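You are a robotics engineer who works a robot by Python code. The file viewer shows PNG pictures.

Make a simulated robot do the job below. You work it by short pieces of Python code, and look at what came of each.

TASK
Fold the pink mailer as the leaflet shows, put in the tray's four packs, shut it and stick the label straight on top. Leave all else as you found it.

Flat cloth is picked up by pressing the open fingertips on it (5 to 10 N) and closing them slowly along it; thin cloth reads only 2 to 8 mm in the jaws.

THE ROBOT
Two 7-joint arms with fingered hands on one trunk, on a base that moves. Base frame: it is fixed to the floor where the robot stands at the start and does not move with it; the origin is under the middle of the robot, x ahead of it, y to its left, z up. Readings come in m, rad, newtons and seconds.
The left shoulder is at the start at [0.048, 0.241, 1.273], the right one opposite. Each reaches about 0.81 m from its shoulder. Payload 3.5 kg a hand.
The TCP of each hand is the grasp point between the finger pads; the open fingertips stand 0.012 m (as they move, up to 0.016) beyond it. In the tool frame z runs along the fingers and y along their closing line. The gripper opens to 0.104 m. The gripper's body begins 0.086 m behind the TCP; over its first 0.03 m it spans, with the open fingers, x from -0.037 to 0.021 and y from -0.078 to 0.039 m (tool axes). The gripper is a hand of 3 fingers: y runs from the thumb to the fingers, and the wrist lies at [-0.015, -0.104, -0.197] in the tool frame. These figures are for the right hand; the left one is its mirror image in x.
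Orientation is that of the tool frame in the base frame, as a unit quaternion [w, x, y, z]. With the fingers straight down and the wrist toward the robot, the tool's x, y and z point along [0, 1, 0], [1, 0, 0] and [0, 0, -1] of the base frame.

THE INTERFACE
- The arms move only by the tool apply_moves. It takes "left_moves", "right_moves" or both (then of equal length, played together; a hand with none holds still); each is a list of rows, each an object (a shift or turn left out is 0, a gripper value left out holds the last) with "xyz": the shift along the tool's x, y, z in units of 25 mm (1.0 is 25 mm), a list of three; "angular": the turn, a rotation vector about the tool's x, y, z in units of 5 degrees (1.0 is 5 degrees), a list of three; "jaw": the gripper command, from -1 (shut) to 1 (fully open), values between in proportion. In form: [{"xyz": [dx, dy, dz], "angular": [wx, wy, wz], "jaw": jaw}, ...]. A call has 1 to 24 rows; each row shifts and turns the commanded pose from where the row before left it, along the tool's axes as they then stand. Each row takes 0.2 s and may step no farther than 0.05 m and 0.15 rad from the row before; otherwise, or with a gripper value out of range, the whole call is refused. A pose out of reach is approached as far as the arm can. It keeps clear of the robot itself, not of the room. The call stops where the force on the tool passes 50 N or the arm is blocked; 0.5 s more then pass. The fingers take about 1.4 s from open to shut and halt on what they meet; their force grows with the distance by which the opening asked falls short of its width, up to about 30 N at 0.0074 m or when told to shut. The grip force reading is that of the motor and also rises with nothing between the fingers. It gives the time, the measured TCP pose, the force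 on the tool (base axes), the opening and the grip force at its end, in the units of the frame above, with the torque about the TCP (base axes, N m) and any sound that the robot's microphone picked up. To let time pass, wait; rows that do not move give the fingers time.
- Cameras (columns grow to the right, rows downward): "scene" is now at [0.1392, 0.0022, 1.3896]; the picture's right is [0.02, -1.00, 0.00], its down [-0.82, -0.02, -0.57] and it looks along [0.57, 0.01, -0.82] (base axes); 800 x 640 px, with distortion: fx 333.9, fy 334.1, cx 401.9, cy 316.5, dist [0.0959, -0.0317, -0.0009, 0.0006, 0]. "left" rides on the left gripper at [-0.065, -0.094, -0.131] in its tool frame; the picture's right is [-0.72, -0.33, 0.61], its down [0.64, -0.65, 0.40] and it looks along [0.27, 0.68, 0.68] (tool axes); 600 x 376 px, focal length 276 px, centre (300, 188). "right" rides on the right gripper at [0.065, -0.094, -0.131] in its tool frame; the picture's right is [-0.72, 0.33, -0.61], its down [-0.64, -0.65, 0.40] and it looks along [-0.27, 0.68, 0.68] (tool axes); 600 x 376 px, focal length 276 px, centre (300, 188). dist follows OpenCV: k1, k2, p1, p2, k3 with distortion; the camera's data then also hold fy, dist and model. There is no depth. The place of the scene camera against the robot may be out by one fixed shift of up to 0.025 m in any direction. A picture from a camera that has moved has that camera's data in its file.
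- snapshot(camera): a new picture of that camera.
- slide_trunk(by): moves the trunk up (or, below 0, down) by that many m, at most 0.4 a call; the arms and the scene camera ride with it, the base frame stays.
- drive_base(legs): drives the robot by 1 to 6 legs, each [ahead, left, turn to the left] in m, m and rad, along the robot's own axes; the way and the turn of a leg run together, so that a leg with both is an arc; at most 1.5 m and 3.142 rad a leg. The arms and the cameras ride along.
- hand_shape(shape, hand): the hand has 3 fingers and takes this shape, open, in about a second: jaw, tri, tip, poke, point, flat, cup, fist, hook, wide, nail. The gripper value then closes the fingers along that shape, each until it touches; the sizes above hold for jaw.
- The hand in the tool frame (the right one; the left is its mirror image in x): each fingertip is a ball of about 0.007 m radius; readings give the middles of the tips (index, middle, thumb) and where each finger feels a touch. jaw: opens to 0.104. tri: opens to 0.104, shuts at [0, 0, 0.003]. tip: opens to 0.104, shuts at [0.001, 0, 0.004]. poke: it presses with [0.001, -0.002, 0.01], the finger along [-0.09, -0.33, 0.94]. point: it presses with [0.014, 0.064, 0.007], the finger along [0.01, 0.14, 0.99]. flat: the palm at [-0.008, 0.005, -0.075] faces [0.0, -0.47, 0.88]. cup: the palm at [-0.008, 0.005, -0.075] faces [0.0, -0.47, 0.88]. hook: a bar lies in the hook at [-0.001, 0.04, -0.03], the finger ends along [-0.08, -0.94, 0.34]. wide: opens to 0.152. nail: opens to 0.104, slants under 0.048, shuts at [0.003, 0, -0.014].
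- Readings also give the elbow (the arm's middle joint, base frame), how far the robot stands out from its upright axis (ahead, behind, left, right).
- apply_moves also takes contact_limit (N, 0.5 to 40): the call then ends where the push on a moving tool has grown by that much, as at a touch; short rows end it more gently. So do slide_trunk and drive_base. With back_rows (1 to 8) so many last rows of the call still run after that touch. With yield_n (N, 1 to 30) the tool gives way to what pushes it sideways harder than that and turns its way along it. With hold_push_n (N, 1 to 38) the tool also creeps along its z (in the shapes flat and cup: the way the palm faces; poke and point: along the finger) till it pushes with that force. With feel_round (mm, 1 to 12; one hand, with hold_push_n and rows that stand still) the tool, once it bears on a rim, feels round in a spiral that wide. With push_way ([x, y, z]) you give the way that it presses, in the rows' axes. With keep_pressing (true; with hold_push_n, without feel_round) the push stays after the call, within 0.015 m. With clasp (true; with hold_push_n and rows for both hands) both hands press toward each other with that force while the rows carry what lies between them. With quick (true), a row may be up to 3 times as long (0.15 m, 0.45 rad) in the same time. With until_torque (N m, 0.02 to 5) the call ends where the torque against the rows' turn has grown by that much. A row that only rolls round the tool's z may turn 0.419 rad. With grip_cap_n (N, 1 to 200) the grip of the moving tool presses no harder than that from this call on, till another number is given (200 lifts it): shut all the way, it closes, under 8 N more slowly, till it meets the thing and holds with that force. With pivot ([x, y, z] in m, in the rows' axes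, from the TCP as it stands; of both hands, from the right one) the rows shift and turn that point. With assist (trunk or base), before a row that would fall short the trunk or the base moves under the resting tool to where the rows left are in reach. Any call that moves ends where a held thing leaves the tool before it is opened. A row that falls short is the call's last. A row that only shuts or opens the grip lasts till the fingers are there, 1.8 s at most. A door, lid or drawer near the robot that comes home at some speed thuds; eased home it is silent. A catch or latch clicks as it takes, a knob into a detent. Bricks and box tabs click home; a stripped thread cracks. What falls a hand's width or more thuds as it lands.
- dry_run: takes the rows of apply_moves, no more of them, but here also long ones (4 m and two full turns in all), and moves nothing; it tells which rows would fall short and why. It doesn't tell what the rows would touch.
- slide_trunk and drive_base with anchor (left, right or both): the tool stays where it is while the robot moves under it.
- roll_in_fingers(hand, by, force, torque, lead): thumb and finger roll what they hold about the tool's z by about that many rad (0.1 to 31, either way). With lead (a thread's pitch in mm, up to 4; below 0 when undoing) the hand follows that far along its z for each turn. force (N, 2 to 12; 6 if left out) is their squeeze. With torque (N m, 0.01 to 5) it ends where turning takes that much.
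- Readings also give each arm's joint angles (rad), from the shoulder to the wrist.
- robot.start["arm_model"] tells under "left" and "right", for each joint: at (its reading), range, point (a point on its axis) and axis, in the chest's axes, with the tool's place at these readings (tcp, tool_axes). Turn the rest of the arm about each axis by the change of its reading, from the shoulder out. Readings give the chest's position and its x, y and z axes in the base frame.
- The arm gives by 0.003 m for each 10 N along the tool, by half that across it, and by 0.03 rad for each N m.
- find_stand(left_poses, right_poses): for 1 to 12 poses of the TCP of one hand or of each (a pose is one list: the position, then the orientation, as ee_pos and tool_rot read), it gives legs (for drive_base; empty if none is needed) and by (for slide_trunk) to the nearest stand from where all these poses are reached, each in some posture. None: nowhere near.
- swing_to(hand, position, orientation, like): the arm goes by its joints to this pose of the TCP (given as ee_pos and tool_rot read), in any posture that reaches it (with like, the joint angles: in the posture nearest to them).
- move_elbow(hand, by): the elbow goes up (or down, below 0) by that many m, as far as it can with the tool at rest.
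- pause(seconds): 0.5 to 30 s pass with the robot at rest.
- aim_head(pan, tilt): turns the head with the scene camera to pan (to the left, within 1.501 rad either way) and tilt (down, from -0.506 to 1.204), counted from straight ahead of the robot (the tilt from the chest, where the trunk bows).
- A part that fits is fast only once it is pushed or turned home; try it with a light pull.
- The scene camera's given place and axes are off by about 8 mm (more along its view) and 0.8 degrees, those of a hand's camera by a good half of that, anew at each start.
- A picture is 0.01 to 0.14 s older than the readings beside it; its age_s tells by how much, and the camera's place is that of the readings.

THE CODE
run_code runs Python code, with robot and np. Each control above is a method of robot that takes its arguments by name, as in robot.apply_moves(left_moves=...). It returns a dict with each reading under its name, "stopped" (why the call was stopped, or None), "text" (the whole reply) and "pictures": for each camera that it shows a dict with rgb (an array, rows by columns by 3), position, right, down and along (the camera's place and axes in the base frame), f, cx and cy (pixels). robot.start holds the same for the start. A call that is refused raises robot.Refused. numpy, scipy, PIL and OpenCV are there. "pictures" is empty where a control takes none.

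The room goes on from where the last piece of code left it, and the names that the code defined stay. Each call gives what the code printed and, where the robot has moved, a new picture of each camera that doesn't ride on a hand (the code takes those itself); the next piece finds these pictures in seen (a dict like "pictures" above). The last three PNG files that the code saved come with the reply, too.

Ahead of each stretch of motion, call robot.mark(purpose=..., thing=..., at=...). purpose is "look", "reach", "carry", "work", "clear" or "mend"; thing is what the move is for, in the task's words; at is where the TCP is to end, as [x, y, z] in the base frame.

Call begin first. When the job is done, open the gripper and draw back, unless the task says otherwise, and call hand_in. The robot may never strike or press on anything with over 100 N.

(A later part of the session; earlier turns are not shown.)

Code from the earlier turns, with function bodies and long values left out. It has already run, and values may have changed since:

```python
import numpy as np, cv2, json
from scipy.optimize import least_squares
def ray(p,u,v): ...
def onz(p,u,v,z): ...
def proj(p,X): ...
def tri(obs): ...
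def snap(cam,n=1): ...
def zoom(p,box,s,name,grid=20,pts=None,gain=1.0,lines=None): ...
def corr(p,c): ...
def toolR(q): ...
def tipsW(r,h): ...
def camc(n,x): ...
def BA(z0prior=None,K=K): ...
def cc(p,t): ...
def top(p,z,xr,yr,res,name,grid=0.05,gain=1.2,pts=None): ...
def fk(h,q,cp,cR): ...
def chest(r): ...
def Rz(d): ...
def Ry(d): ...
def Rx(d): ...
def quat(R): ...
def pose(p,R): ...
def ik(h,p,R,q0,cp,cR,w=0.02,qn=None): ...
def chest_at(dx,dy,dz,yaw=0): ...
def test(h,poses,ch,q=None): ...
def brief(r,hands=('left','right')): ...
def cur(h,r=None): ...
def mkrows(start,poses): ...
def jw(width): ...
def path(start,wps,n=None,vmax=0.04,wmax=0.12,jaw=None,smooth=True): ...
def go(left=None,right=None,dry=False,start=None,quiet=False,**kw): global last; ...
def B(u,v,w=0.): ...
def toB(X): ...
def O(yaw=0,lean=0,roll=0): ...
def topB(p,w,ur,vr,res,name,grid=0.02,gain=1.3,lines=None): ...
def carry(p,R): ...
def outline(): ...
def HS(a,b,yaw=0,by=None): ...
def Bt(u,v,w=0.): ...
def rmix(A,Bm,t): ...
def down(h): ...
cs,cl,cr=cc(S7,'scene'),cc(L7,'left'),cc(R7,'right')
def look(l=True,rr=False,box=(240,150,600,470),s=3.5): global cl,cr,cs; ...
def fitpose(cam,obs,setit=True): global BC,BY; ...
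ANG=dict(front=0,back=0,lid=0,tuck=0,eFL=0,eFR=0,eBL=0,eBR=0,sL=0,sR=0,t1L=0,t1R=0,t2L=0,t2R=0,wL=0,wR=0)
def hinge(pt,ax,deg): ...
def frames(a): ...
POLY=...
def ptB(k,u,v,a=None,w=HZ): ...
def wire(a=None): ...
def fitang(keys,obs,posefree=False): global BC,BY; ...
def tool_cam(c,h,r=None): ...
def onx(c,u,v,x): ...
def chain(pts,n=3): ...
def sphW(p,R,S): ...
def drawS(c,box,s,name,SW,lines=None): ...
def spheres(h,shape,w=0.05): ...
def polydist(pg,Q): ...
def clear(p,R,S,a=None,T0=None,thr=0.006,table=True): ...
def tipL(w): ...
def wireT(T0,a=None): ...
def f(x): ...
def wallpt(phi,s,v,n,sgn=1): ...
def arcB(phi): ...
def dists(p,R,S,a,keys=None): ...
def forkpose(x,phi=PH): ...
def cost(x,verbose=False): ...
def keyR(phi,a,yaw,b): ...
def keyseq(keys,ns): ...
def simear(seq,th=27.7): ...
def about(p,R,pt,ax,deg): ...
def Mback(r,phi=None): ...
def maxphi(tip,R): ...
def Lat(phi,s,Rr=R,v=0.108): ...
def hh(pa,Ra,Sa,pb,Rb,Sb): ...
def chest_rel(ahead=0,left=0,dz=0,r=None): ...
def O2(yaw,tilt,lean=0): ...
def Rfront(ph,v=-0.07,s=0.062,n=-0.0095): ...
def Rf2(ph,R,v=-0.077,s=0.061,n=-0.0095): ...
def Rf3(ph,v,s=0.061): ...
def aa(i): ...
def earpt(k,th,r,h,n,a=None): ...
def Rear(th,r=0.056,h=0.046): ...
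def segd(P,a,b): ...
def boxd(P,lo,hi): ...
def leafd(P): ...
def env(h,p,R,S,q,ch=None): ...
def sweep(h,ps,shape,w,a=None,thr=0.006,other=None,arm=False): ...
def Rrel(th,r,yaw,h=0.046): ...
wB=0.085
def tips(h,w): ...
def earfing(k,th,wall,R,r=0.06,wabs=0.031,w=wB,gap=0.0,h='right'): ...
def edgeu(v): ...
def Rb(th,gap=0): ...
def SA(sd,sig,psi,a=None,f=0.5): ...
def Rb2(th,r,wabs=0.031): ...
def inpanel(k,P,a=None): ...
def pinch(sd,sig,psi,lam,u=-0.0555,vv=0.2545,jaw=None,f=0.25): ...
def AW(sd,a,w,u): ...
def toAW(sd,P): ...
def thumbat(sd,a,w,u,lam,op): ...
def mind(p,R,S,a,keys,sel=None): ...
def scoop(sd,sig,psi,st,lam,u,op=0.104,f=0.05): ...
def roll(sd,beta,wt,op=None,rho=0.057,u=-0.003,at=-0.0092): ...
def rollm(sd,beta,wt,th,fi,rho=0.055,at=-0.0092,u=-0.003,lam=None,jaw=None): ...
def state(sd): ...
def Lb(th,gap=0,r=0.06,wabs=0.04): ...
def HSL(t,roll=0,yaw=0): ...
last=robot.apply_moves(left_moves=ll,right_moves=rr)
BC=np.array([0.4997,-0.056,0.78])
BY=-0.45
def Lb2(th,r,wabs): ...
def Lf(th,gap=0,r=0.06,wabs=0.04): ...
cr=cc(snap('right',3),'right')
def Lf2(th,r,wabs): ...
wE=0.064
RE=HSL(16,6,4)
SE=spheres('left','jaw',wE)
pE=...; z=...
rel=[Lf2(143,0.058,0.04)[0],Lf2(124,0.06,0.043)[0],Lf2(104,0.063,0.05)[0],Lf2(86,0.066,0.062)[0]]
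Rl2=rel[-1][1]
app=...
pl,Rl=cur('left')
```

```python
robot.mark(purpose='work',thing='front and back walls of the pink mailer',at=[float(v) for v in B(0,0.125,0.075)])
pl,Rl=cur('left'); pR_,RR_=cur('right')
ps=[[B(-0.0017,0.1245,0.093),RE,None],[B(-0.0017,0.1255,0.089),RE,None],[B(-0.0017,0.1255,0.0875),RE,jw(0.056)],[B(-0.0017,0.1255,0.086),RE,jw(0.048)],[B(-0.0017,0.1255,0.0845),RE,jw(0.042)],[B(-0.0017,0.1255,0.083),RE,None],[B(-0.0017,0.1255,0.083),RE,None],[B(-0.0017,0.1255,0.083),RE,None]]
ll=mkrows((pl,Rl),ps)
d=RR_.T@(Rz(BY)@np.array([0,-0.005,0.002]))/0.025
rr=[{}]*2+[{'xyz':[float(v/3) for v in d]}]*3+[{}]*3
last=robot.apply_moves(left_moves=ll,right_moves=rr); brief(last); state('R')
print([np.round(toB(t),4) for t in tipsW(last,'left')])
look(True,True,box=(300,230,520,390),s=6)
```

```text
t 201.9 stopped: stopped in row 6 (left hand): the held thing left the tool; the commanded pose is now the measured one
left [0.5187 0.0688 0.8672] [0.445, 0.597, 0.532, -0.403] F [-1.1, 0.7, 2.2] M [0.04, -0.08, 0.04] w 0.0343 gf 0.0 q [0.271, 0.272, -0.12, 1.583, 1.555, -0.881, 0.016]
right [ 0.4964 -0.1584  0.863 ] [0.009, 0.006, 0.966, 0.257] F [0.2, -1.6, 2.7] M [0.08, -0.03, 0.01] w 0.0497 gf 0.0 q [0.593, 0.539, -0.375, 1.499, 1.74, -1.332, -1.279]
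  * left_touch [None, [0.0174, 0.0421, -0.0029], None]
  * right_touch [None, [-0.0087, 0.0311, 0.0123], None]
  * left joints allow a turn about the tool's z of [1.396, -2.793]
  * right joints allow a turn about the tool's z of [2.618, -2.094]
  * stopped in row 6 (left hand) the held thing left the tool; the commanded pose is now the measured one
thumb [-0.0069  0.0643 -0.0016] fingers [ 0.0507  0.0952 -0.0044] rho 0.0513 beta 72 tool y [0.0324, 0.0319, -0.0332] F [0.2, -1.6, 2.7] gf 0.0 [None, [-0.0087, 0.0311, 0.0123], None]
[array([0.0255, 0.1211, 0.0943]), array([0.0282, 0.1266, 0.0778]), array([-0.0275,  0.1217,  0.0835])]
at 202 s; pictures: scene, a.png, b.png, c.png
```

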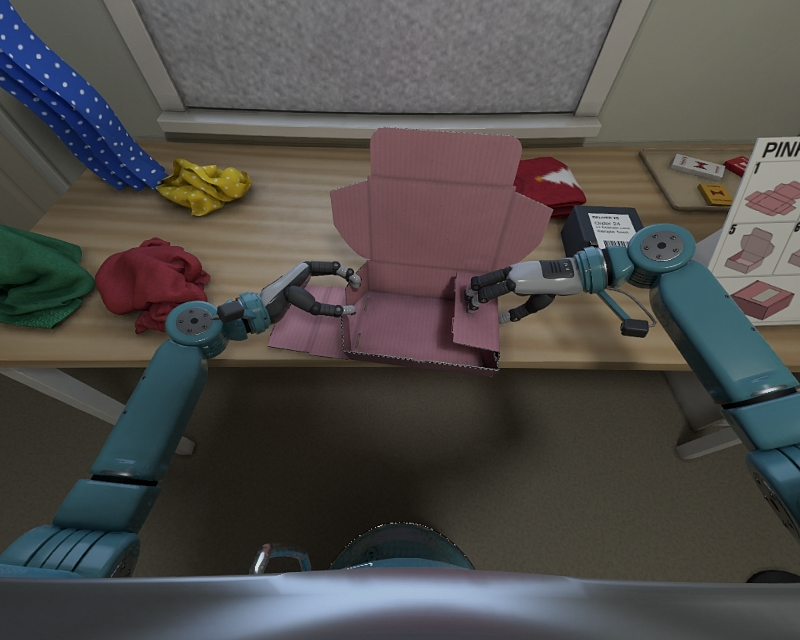

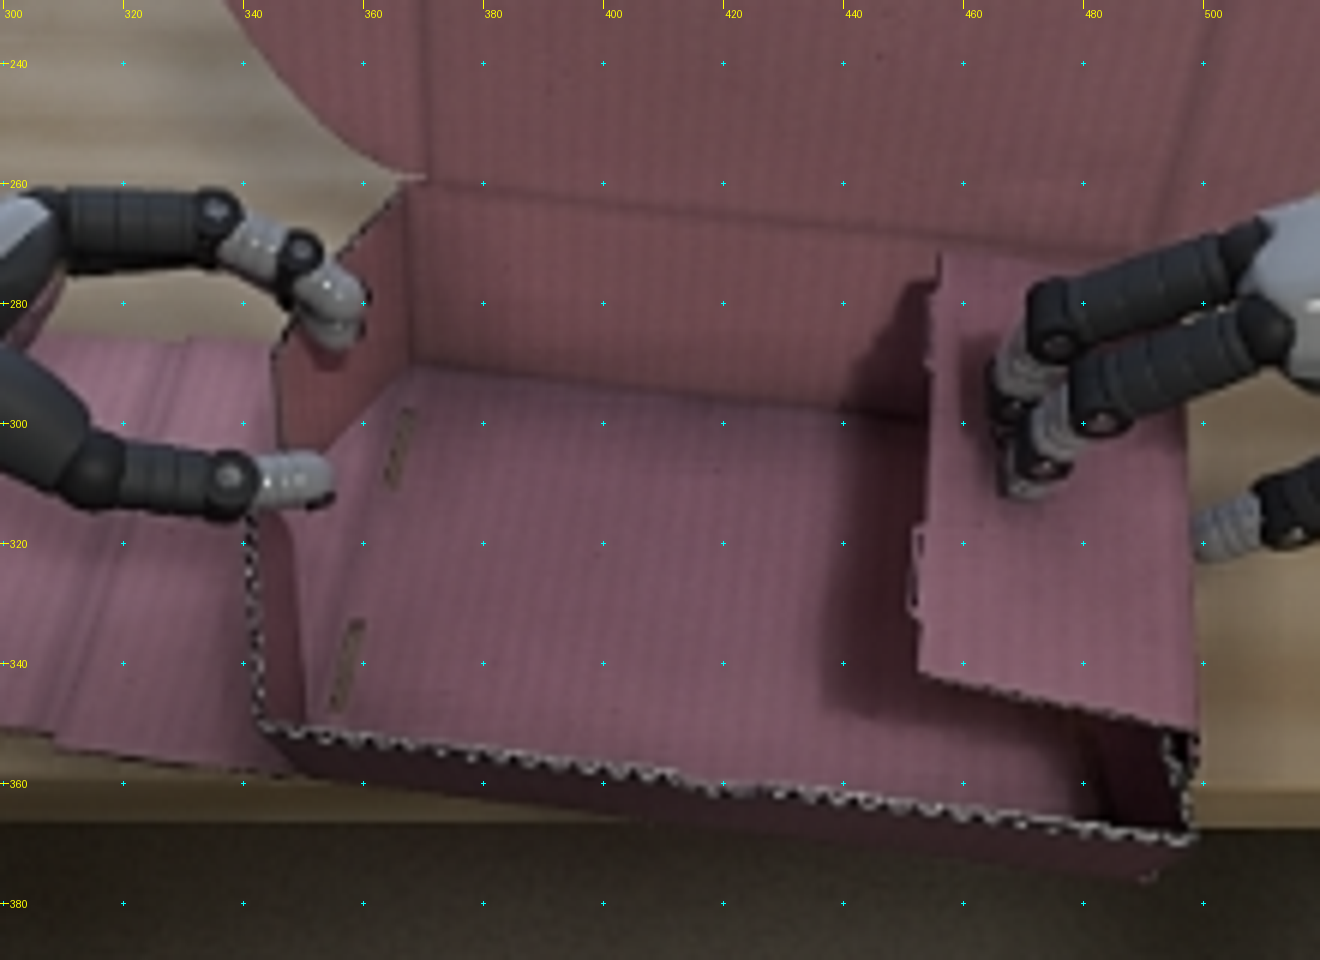

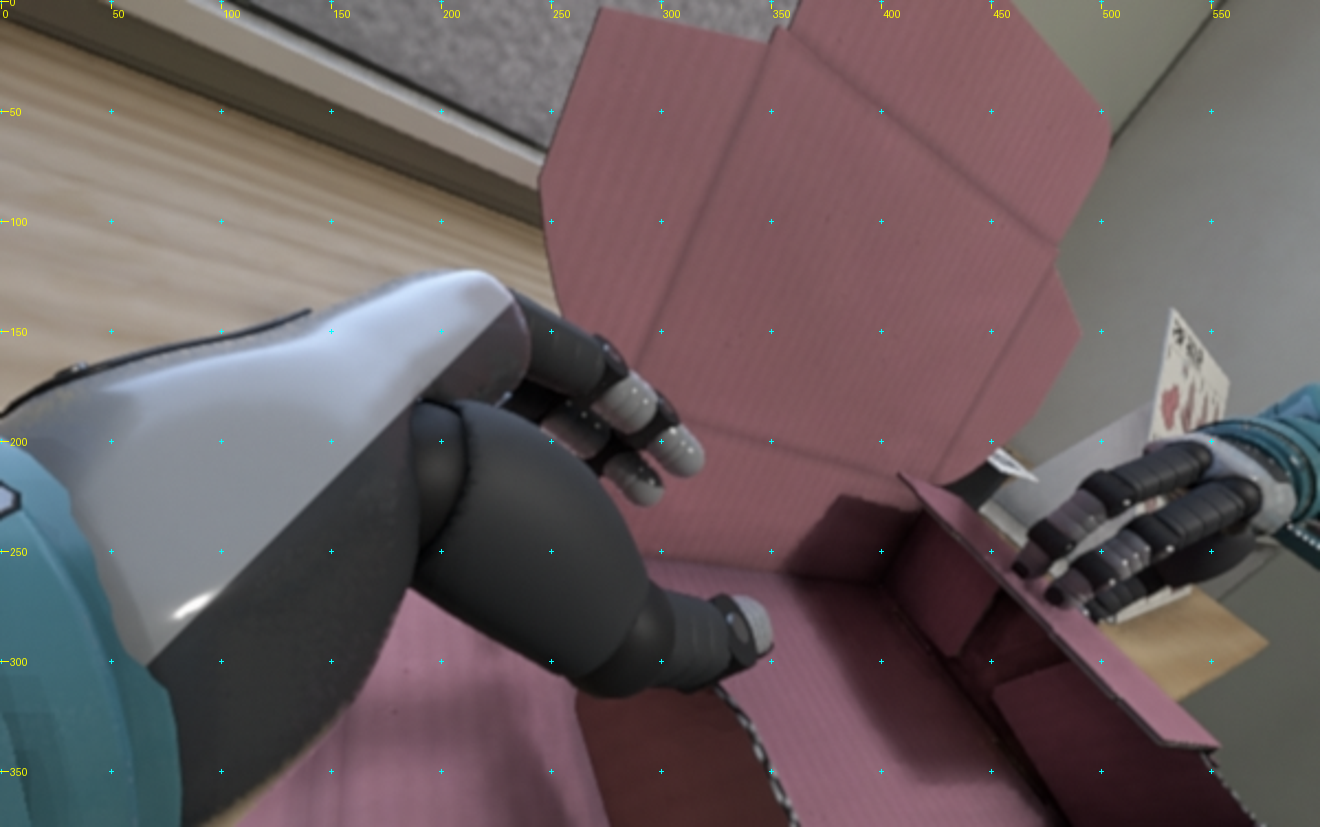

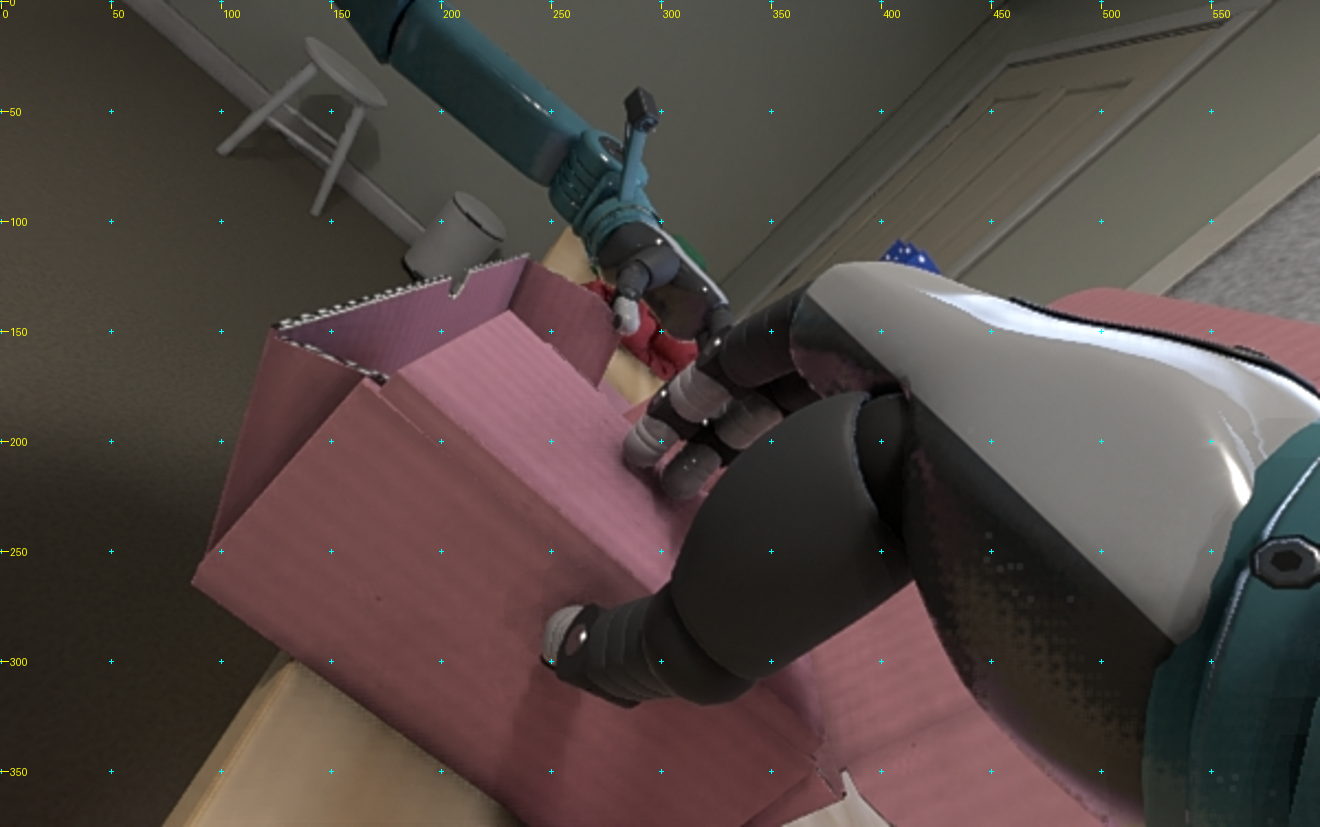

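```python
obs=[(cs,'t2L',-0.0742,0.273,(266.8,346.7)),(cs,'floor',-0.042,0.1167,(357.3,340.5)),(cs,'floor',0.042,0.1167,(366,304.3)),(cs,'front',-0.1525,-0.1193,(498,369.3)),(cs,'front',-0.1525,0.1193,(343,351)),(cs,'back',0.1505,0.114,(368.5,259.3)),(cs,'lid',0.304,0.111,(369.5,176)),(cs,'sR',-0.08,-0.123,(491.5,376))]
zoom(cs,(300,110,580,390),4.5,'b.png')
fitang(['front','back'],obs[:6]+obs[7:],posefree=True)
fitang(['eBL'],[(cs,'eBL',0.134,0.194,(345,288.5))])
zoom(cs,(300,230,520,390),6,'a.png',lines=wire(),pts=list(tipsW(last,'left')))
pl,Rl=cur('left'); print(clear(pl,Rl,spheres('left','jaw',0.04),thr=0.02)); print([np.round(toB(t),4) for t in tipsW(last,'left')],np.round(toB(pl+Rl@np.array(last['left_touch'][1])),4))
for k,pts in (('eFL',[(-0.147,0.17),(-0.136,0.194)]),('eBL',[(0.145,0.17),(0.134,0.194)])):
    print(k,[np.round(ptB(k,u,v),4) for u,v in pts])
zoom(cr,(200,90,360,200),8,'c.png',lines=wire(),grid=20)
```

```text
{'front': np.float64(71.0), 'back': np.float64(76.6)} (array([ 0.5092, -0.0563,  0.78  ]), np.float64(-4.768738385124501)) res [-0.4 -0.2 -0.3  0.2 -0.4 -0.1  1.1  0.1  0.  -0.   0.8  0.3 -1.  -0.3]
{'eBL': np.float64(71.0)}  res [ 0.4 -1.2]
eFL:t2_[-1] eBL:m2+[1]
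[array([0.0258, 0.1208, 0.0943]), array([0.0285, 0.1263, 0.0778]), array([-0.0272,  0.1213,  0.0835])] [0.0422 0.1351 0.0757]
eFL [array([-0.0543,  0.1307,  0.0827]), array([-0.0286,  0.136 ,  0.0799])]
eBL [array([0.0475, 0.1358, 0.0776]), array([0.0228, 0.1436, 0.0722])]
at 202 s; pictures: b.png, a.png, c.png
```

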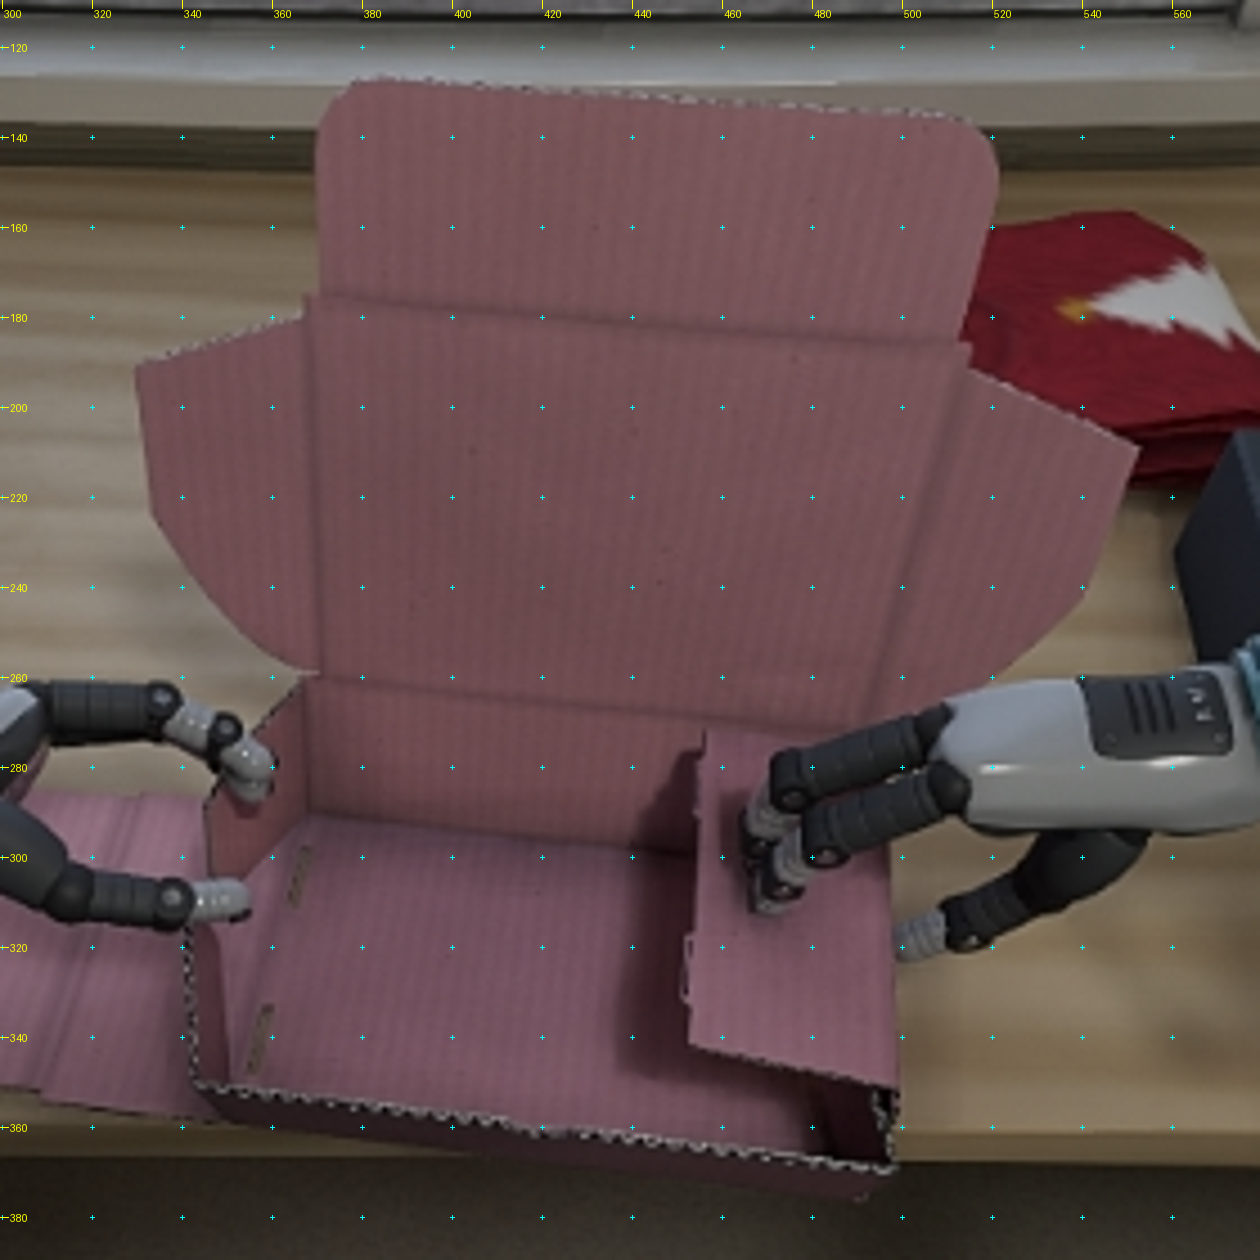

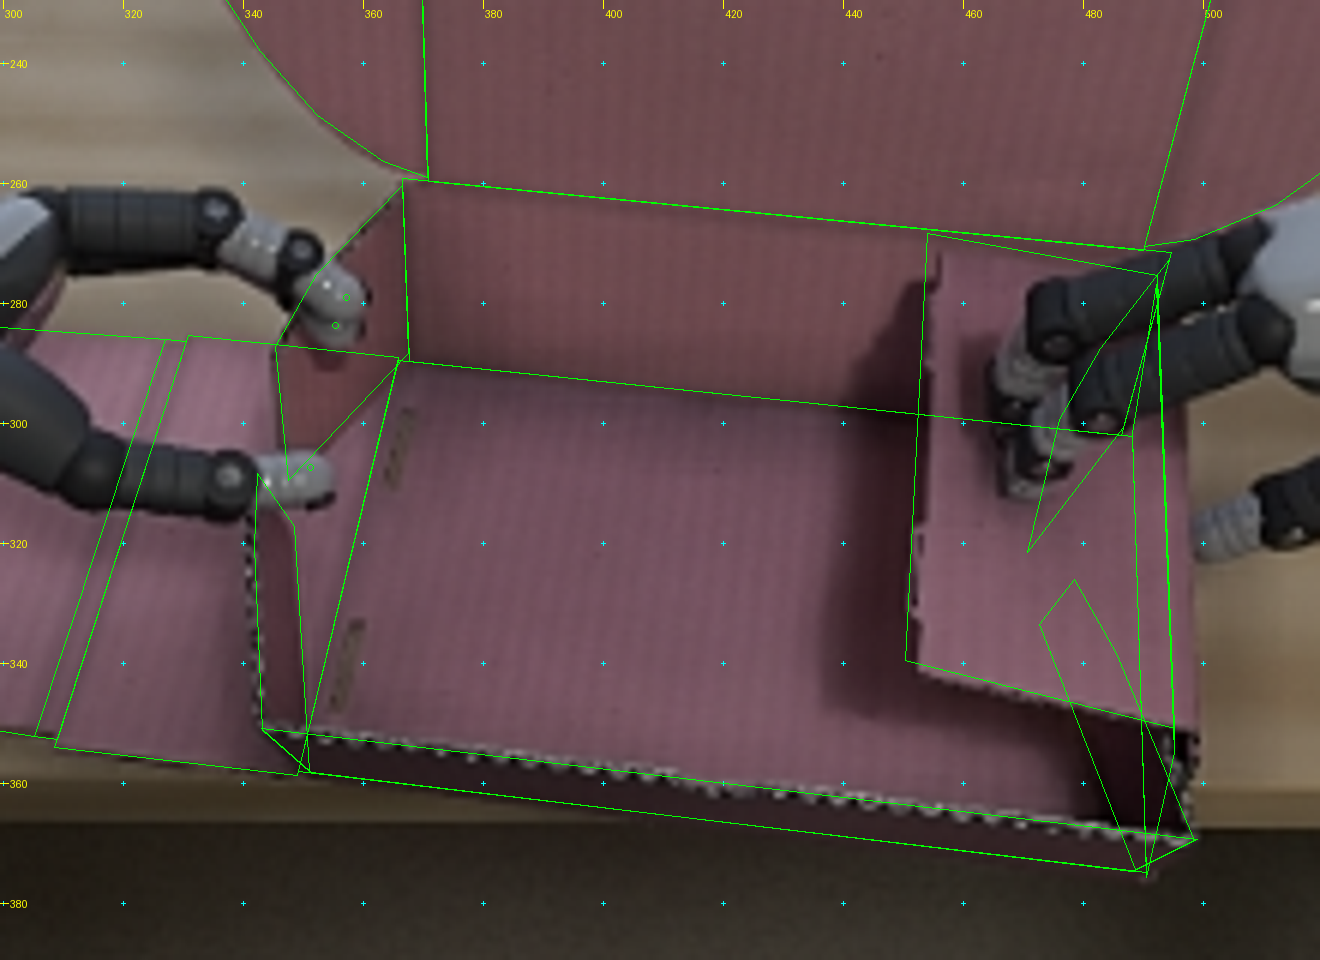

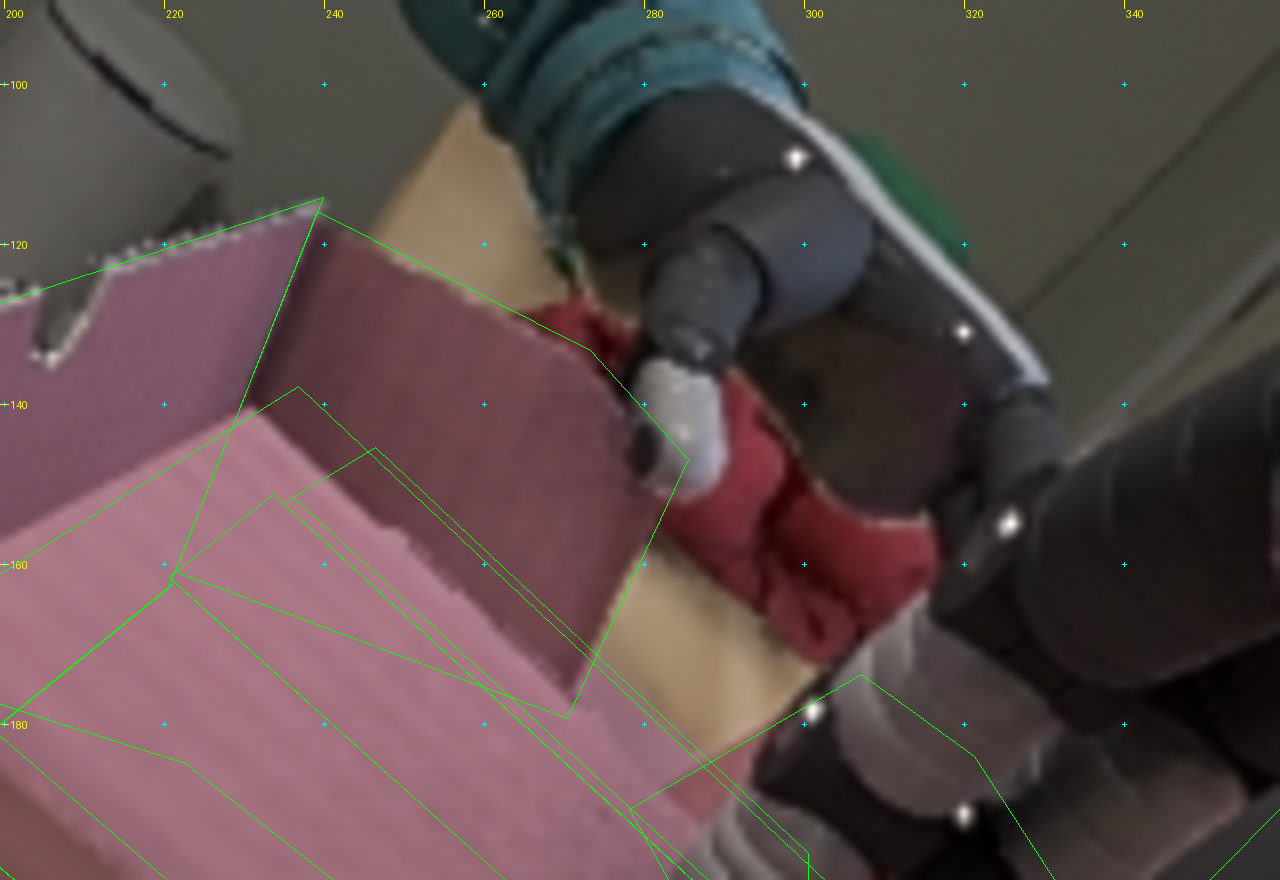

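```python
for S_,g in (('L',1),('R',-1)):
    POLY['eF'+S_]=[(-0.082,g*0.1193),(-0.082,g*0.194),(-0.134,g*0.194),(-0.145,g*0.17),(-0.1485,g*0.1193)]
from scipy.optimize import fsolve
def E3(uc,op,ff,fb,df,db,v=0.1265):
    a=dict(ANG,front=ff,back=fb); S=spheres('left','jaw',op)
    Sd=np.vstack([S[i]+(S[i+1]-S[i])*t for i in (10,11,12,13,20,21,22,23) for t in np.linspace(0,1,5)])
    def f(x):
        R=HSL(16,x[1]*1000,4); p=B(uc,v,x[0]); Q=(sphW(p,R,Sd)[:,:3]-BC)@Rz(BY); out=[]
        for k,sel,d in (('eFL',slice(20,40),df),('eBL',slice(0,20),db)):
            su=-1 if k[1]=='F' else 1
            E=np.vstack([np.linspace(ptB(k,su*0.1485,0.1193,a),ptB(k,su*0.145,0.17,a),50),np.linspace(ptB(k,su*0.145,0.17,a),ptB(k,su*0.134,0.194,a),25)])
            D=np.linalg.norm(Q[sel,None]-E[None],axis=2)-Sd[sel,3,None]; out.append(D.min()-d)
        return out
    s=least_squares(f,[0.095,0.004],x_scale=[0.001,0.001]); return [B(uc,v,s.x[0]),HSL(16,s.x[1]*1000,4),jw(op)],s.x
print('now',E3(-0.0003,0.04,71,76.6,0.0015,0)[1],toB(pl))
for args in [(-0.012,0.04,71,85,0.001,-0.001),(-0.012,0.04,71,85,-0.002,-0.002),(-0.009,0.034,76,86,-0.002,-0.002),(-0.006,0.027,81,87,-0.002,-0.002),(-0.003,0.02,86,88,-0.002,-0.002)]:
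    q,x=E3(*args); print(args,np.round(x,4),clear(q[0],q[1],spheres('left','jaw',args[1]),dict(ANG,front=args[2],back=args[3]),thr=0.015))
```

```text
now [0.088  0.0046] [-0.0009  0.1254  0.0872]
(-0.012, 0.04, 71, 85, 0.001, -0.001) [ 0.0838 -0.0049] eFL:t1+[1] eBL:m2+[-1]
(-0.012, 0.04, 71, 85, -0.002, -0.002) [ 0.0818 -0.0029] eFL:t1+[-1] eBL:m2+[-2]
(-0.009, 0.034, 76, 86, -0.002, -0.002) [ 0.0803 -0.0004] eFL:t1+[-1] eBL:m2+[-2]
(-0.006, 0.027, 81, 87, -0.002, -0.002) [0.0785 0.0032] eFL:t1+[-2] eBL:m2+[-2]
(-0.003, 0.02, 86, 88, -0.002, -0.002) [0.0763 0.0086] eFL:t1+[-2] eBL:m2+[-2]
at 202 s; pictures: none, as the robot has not moved
```

```python
q1,_=E3(-0.012,0.04,71,85,0.0015,-0.001); q2,_=E3(-0.012,0.04,71,85,-0.002,-0.002)
q1[2]=q2[2]=None
ps=path((pl,Rl),[q1[:2]],n=3)+[q2,q2]
r=go(left=ps); state('R'); print([np.round(toB(t),4) for t in tipsW(last,'left')])
look(True,True,box=(300,230,520,390),s=6)
```

```text
t 203.7 stopped: None
left [0.5081 0.0716 0.8649] [0.418, 0.556, 0.574, -0.432] F [-1.3, 0.7, 8.9] M [0.1, -0.33, 0.1] w 0.0405 gf 0.0 q [0.23, 0.312, -0.145, 1.672, 1.44, -0.852, 0.265]
  * left_touch [None, [0.0174, 0.0436, -0.0042], None]
  * right_touch [None, [-0.0081, 0.0321, 0.0121], [-0.0009, -0.0279, 0.006]]
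  * left joints allow a turn about the tool's z of [1.396, -2.793]
thumb [-0.0089  0.0636 -0.002 ] fingers [ 0.0494  0.0954 -0.0036] rho 0.0502 beta 71 tool y [0.0324, 0.0329, -0.0338] F [-1.0, -3.0, 3.1] gf 0.1 [None, [-0.0081, 0.0321, 0.0121], [-0.0009, -0.0279, 0.006]]
[array([0.0165, 0.1243, 0.0884]), array([0.014 , 0.1285, 0.0723]), array([-0.0404,  0.1216,  0.0848])]
at 204 s; pictures: scene, a.png, b.png, c.png
```

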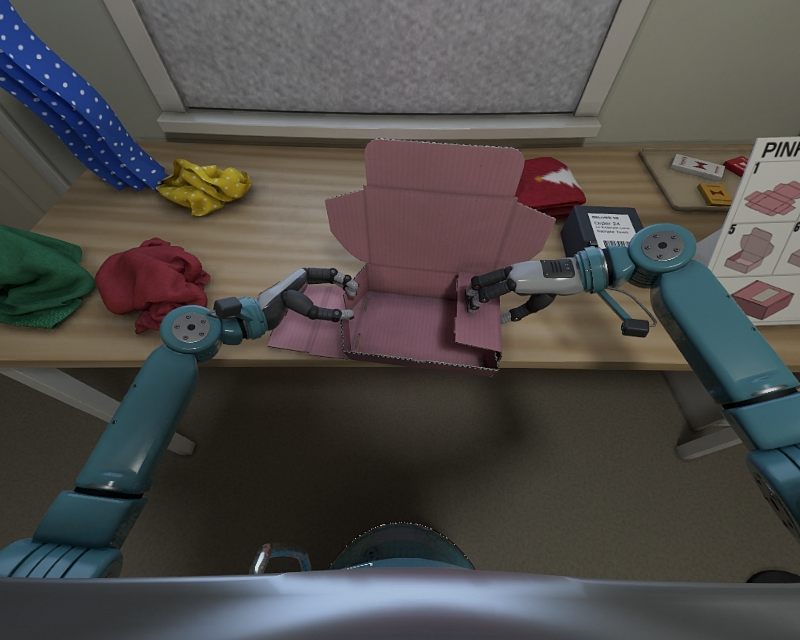

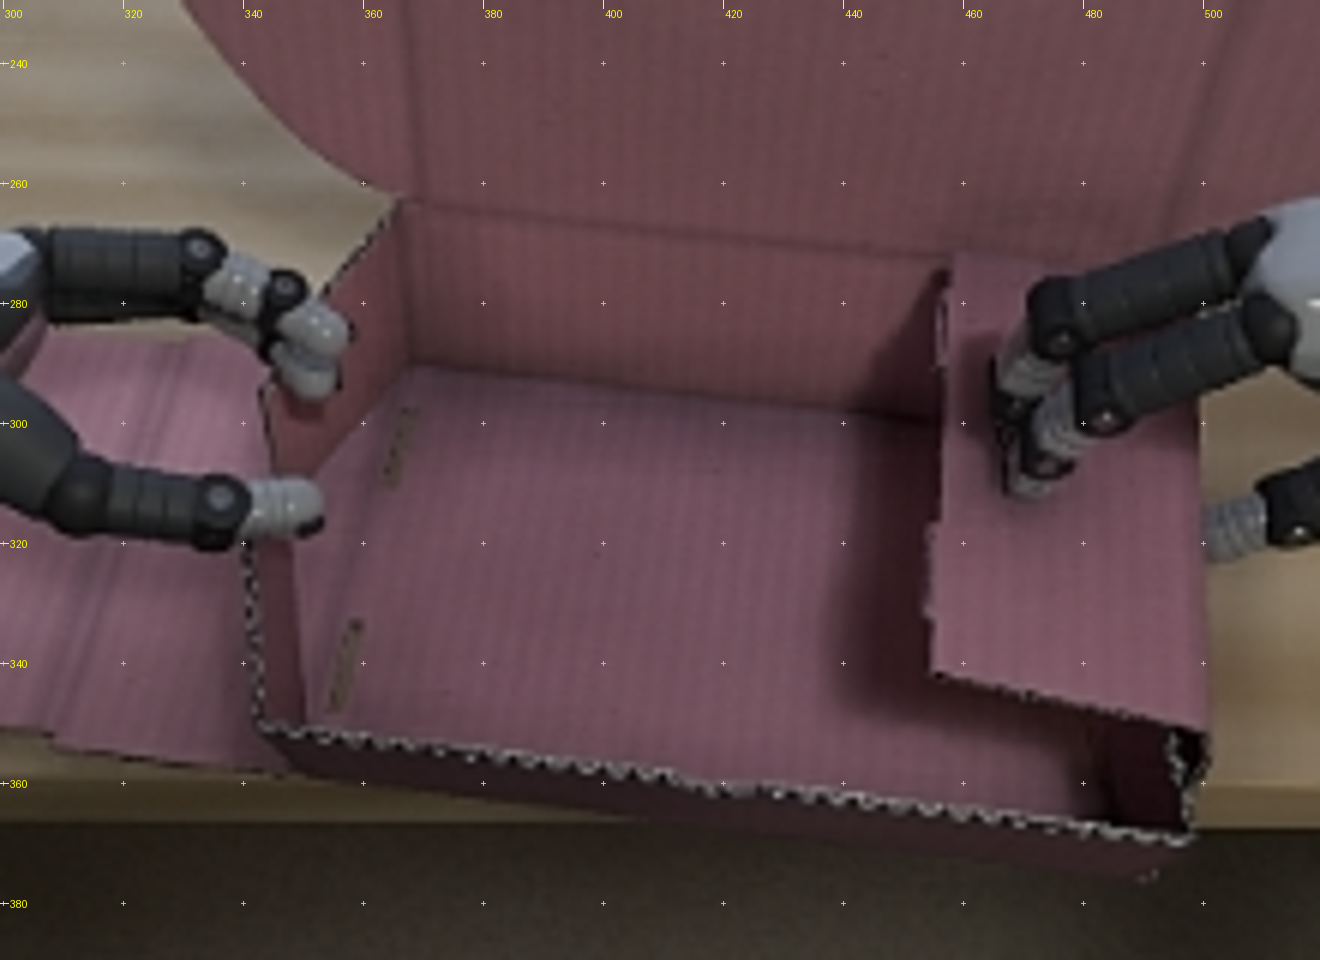

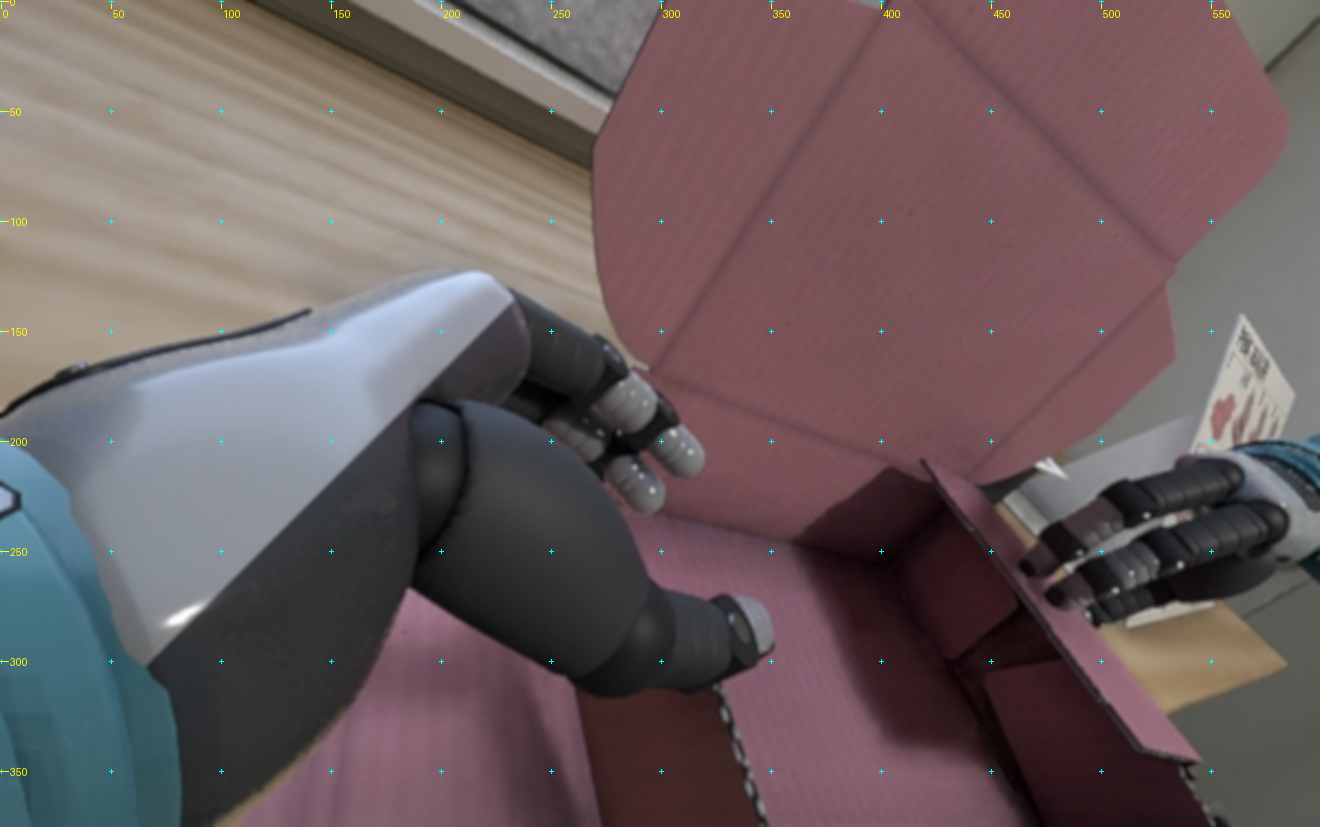

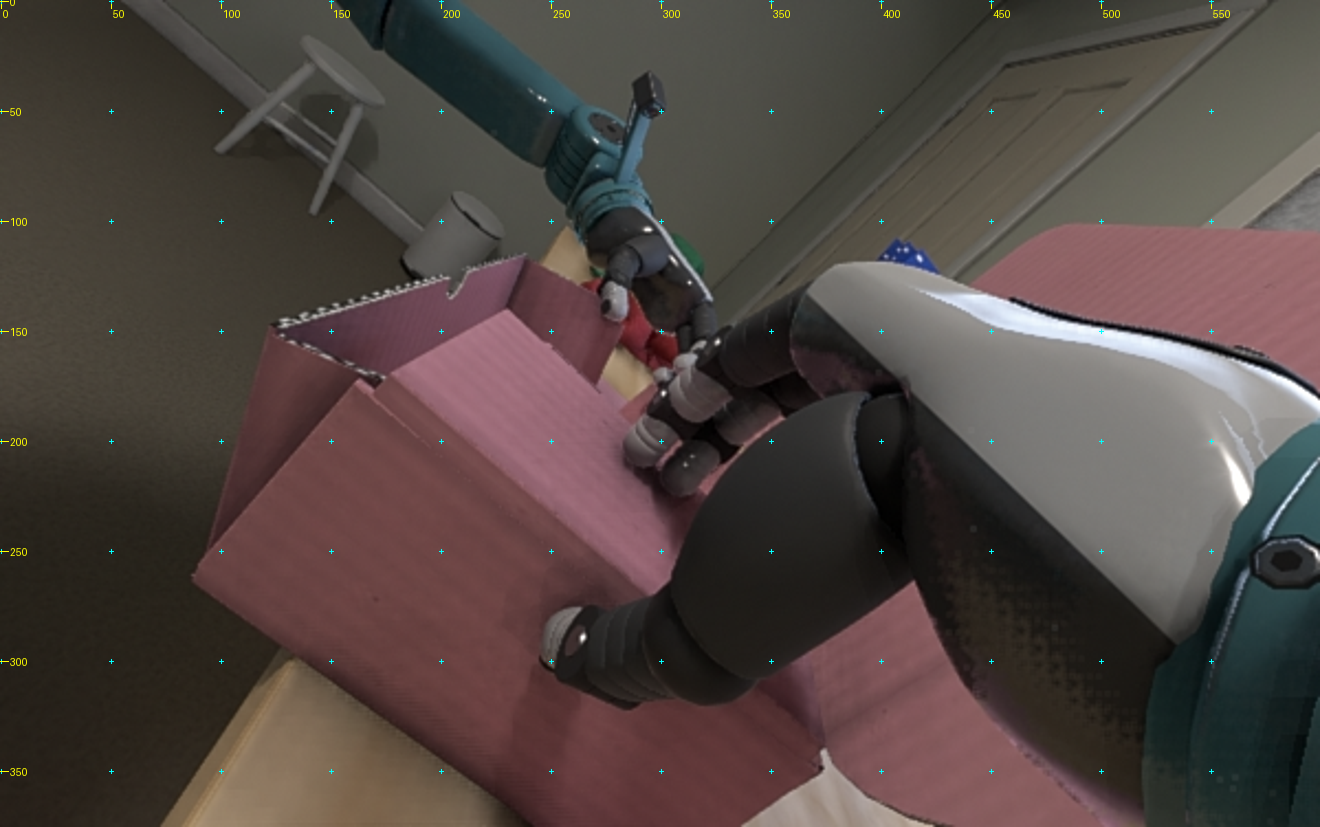

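```python
qa,_=E3(-0.012,0.04,71,85,-0.0055,-0.002); qa[2]=None
qb,_=E3(-0.0105,0.034,75,86,-0.0055,-0.002); qc,_=E3(-0.009,0.028,79,87,-0.0055,-0.002)
def mid(a,b,j=None): return [(a[0]+b[0])/2,rmix(a[1],b[1],0.5),j]
ps=[mid(q2,qa),qa,mid(qa,qb),[qb[0],qb[1],jw(0.034)],mid(qb,qc),[qc[0],qc[1],jw(0.028)],[qc[0],qc[1],None],[qc[0],qc[1],None]]
r=go(left=ps,start={'left':q2[:2]}); state('R'); print([np.round(toB(t),4) for t in tipsW(last,'left')],last['left_fingertips'])
look(True,True,box=(300,230,520,390),s=6)
```

```text
t 206.1 stopped: None
left [0.5124 0.0723 0.8599] [0.441, 0.586, 0.541, -0.411] F [0.6, 2.9, 8.3] M [0.09, 0.02, -0.05] w 0.023 gf 1.4 q [0.246, 0.281, -0.122, 1.588, 1.557, -0.871, 0.038]
  * left_mean force [-0.19, 1.28, 6.09]
  * left_touch [None, [0.0173, 0.0339, -0.005], [0.004, -0.0223, -0.0094]]
  * right_mean force [-1.78, -5.12, 16.47]
  * right_touch [[0.0101, 0.0329, 0.0126], [-0.0095, 0.0319, 0.0122], None]
  * left joints allow a turn about the tool's z of [1.222, -2.793]
thumb [-0.0088  0.0698 -0.0008] fingers [ 0.0485  0.1034 -0.0021] rho 0.0525 beta 62 tool y [0.0324, 0.0332, -0.0335] F [-1.1, -4.7, 17.7] gf 0.1 [[0.0101, 0.0329, 0.0126], [-0.0095, 0.0319, 0.0122], None]
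[array([0.0105, 0.1245, 0.0859]), array([0.0091, 0.1297, 0.0706]), array([-0.0202,  0.1248,  0.0826])] [[-0.0059, 0.0181, 0.0035], [0.0102, 0.0159, 0.0025], [-0.0043, -0.0127, 0.0017]]
at 207 s; pictures: scene, a.png, b.png, c.png
```

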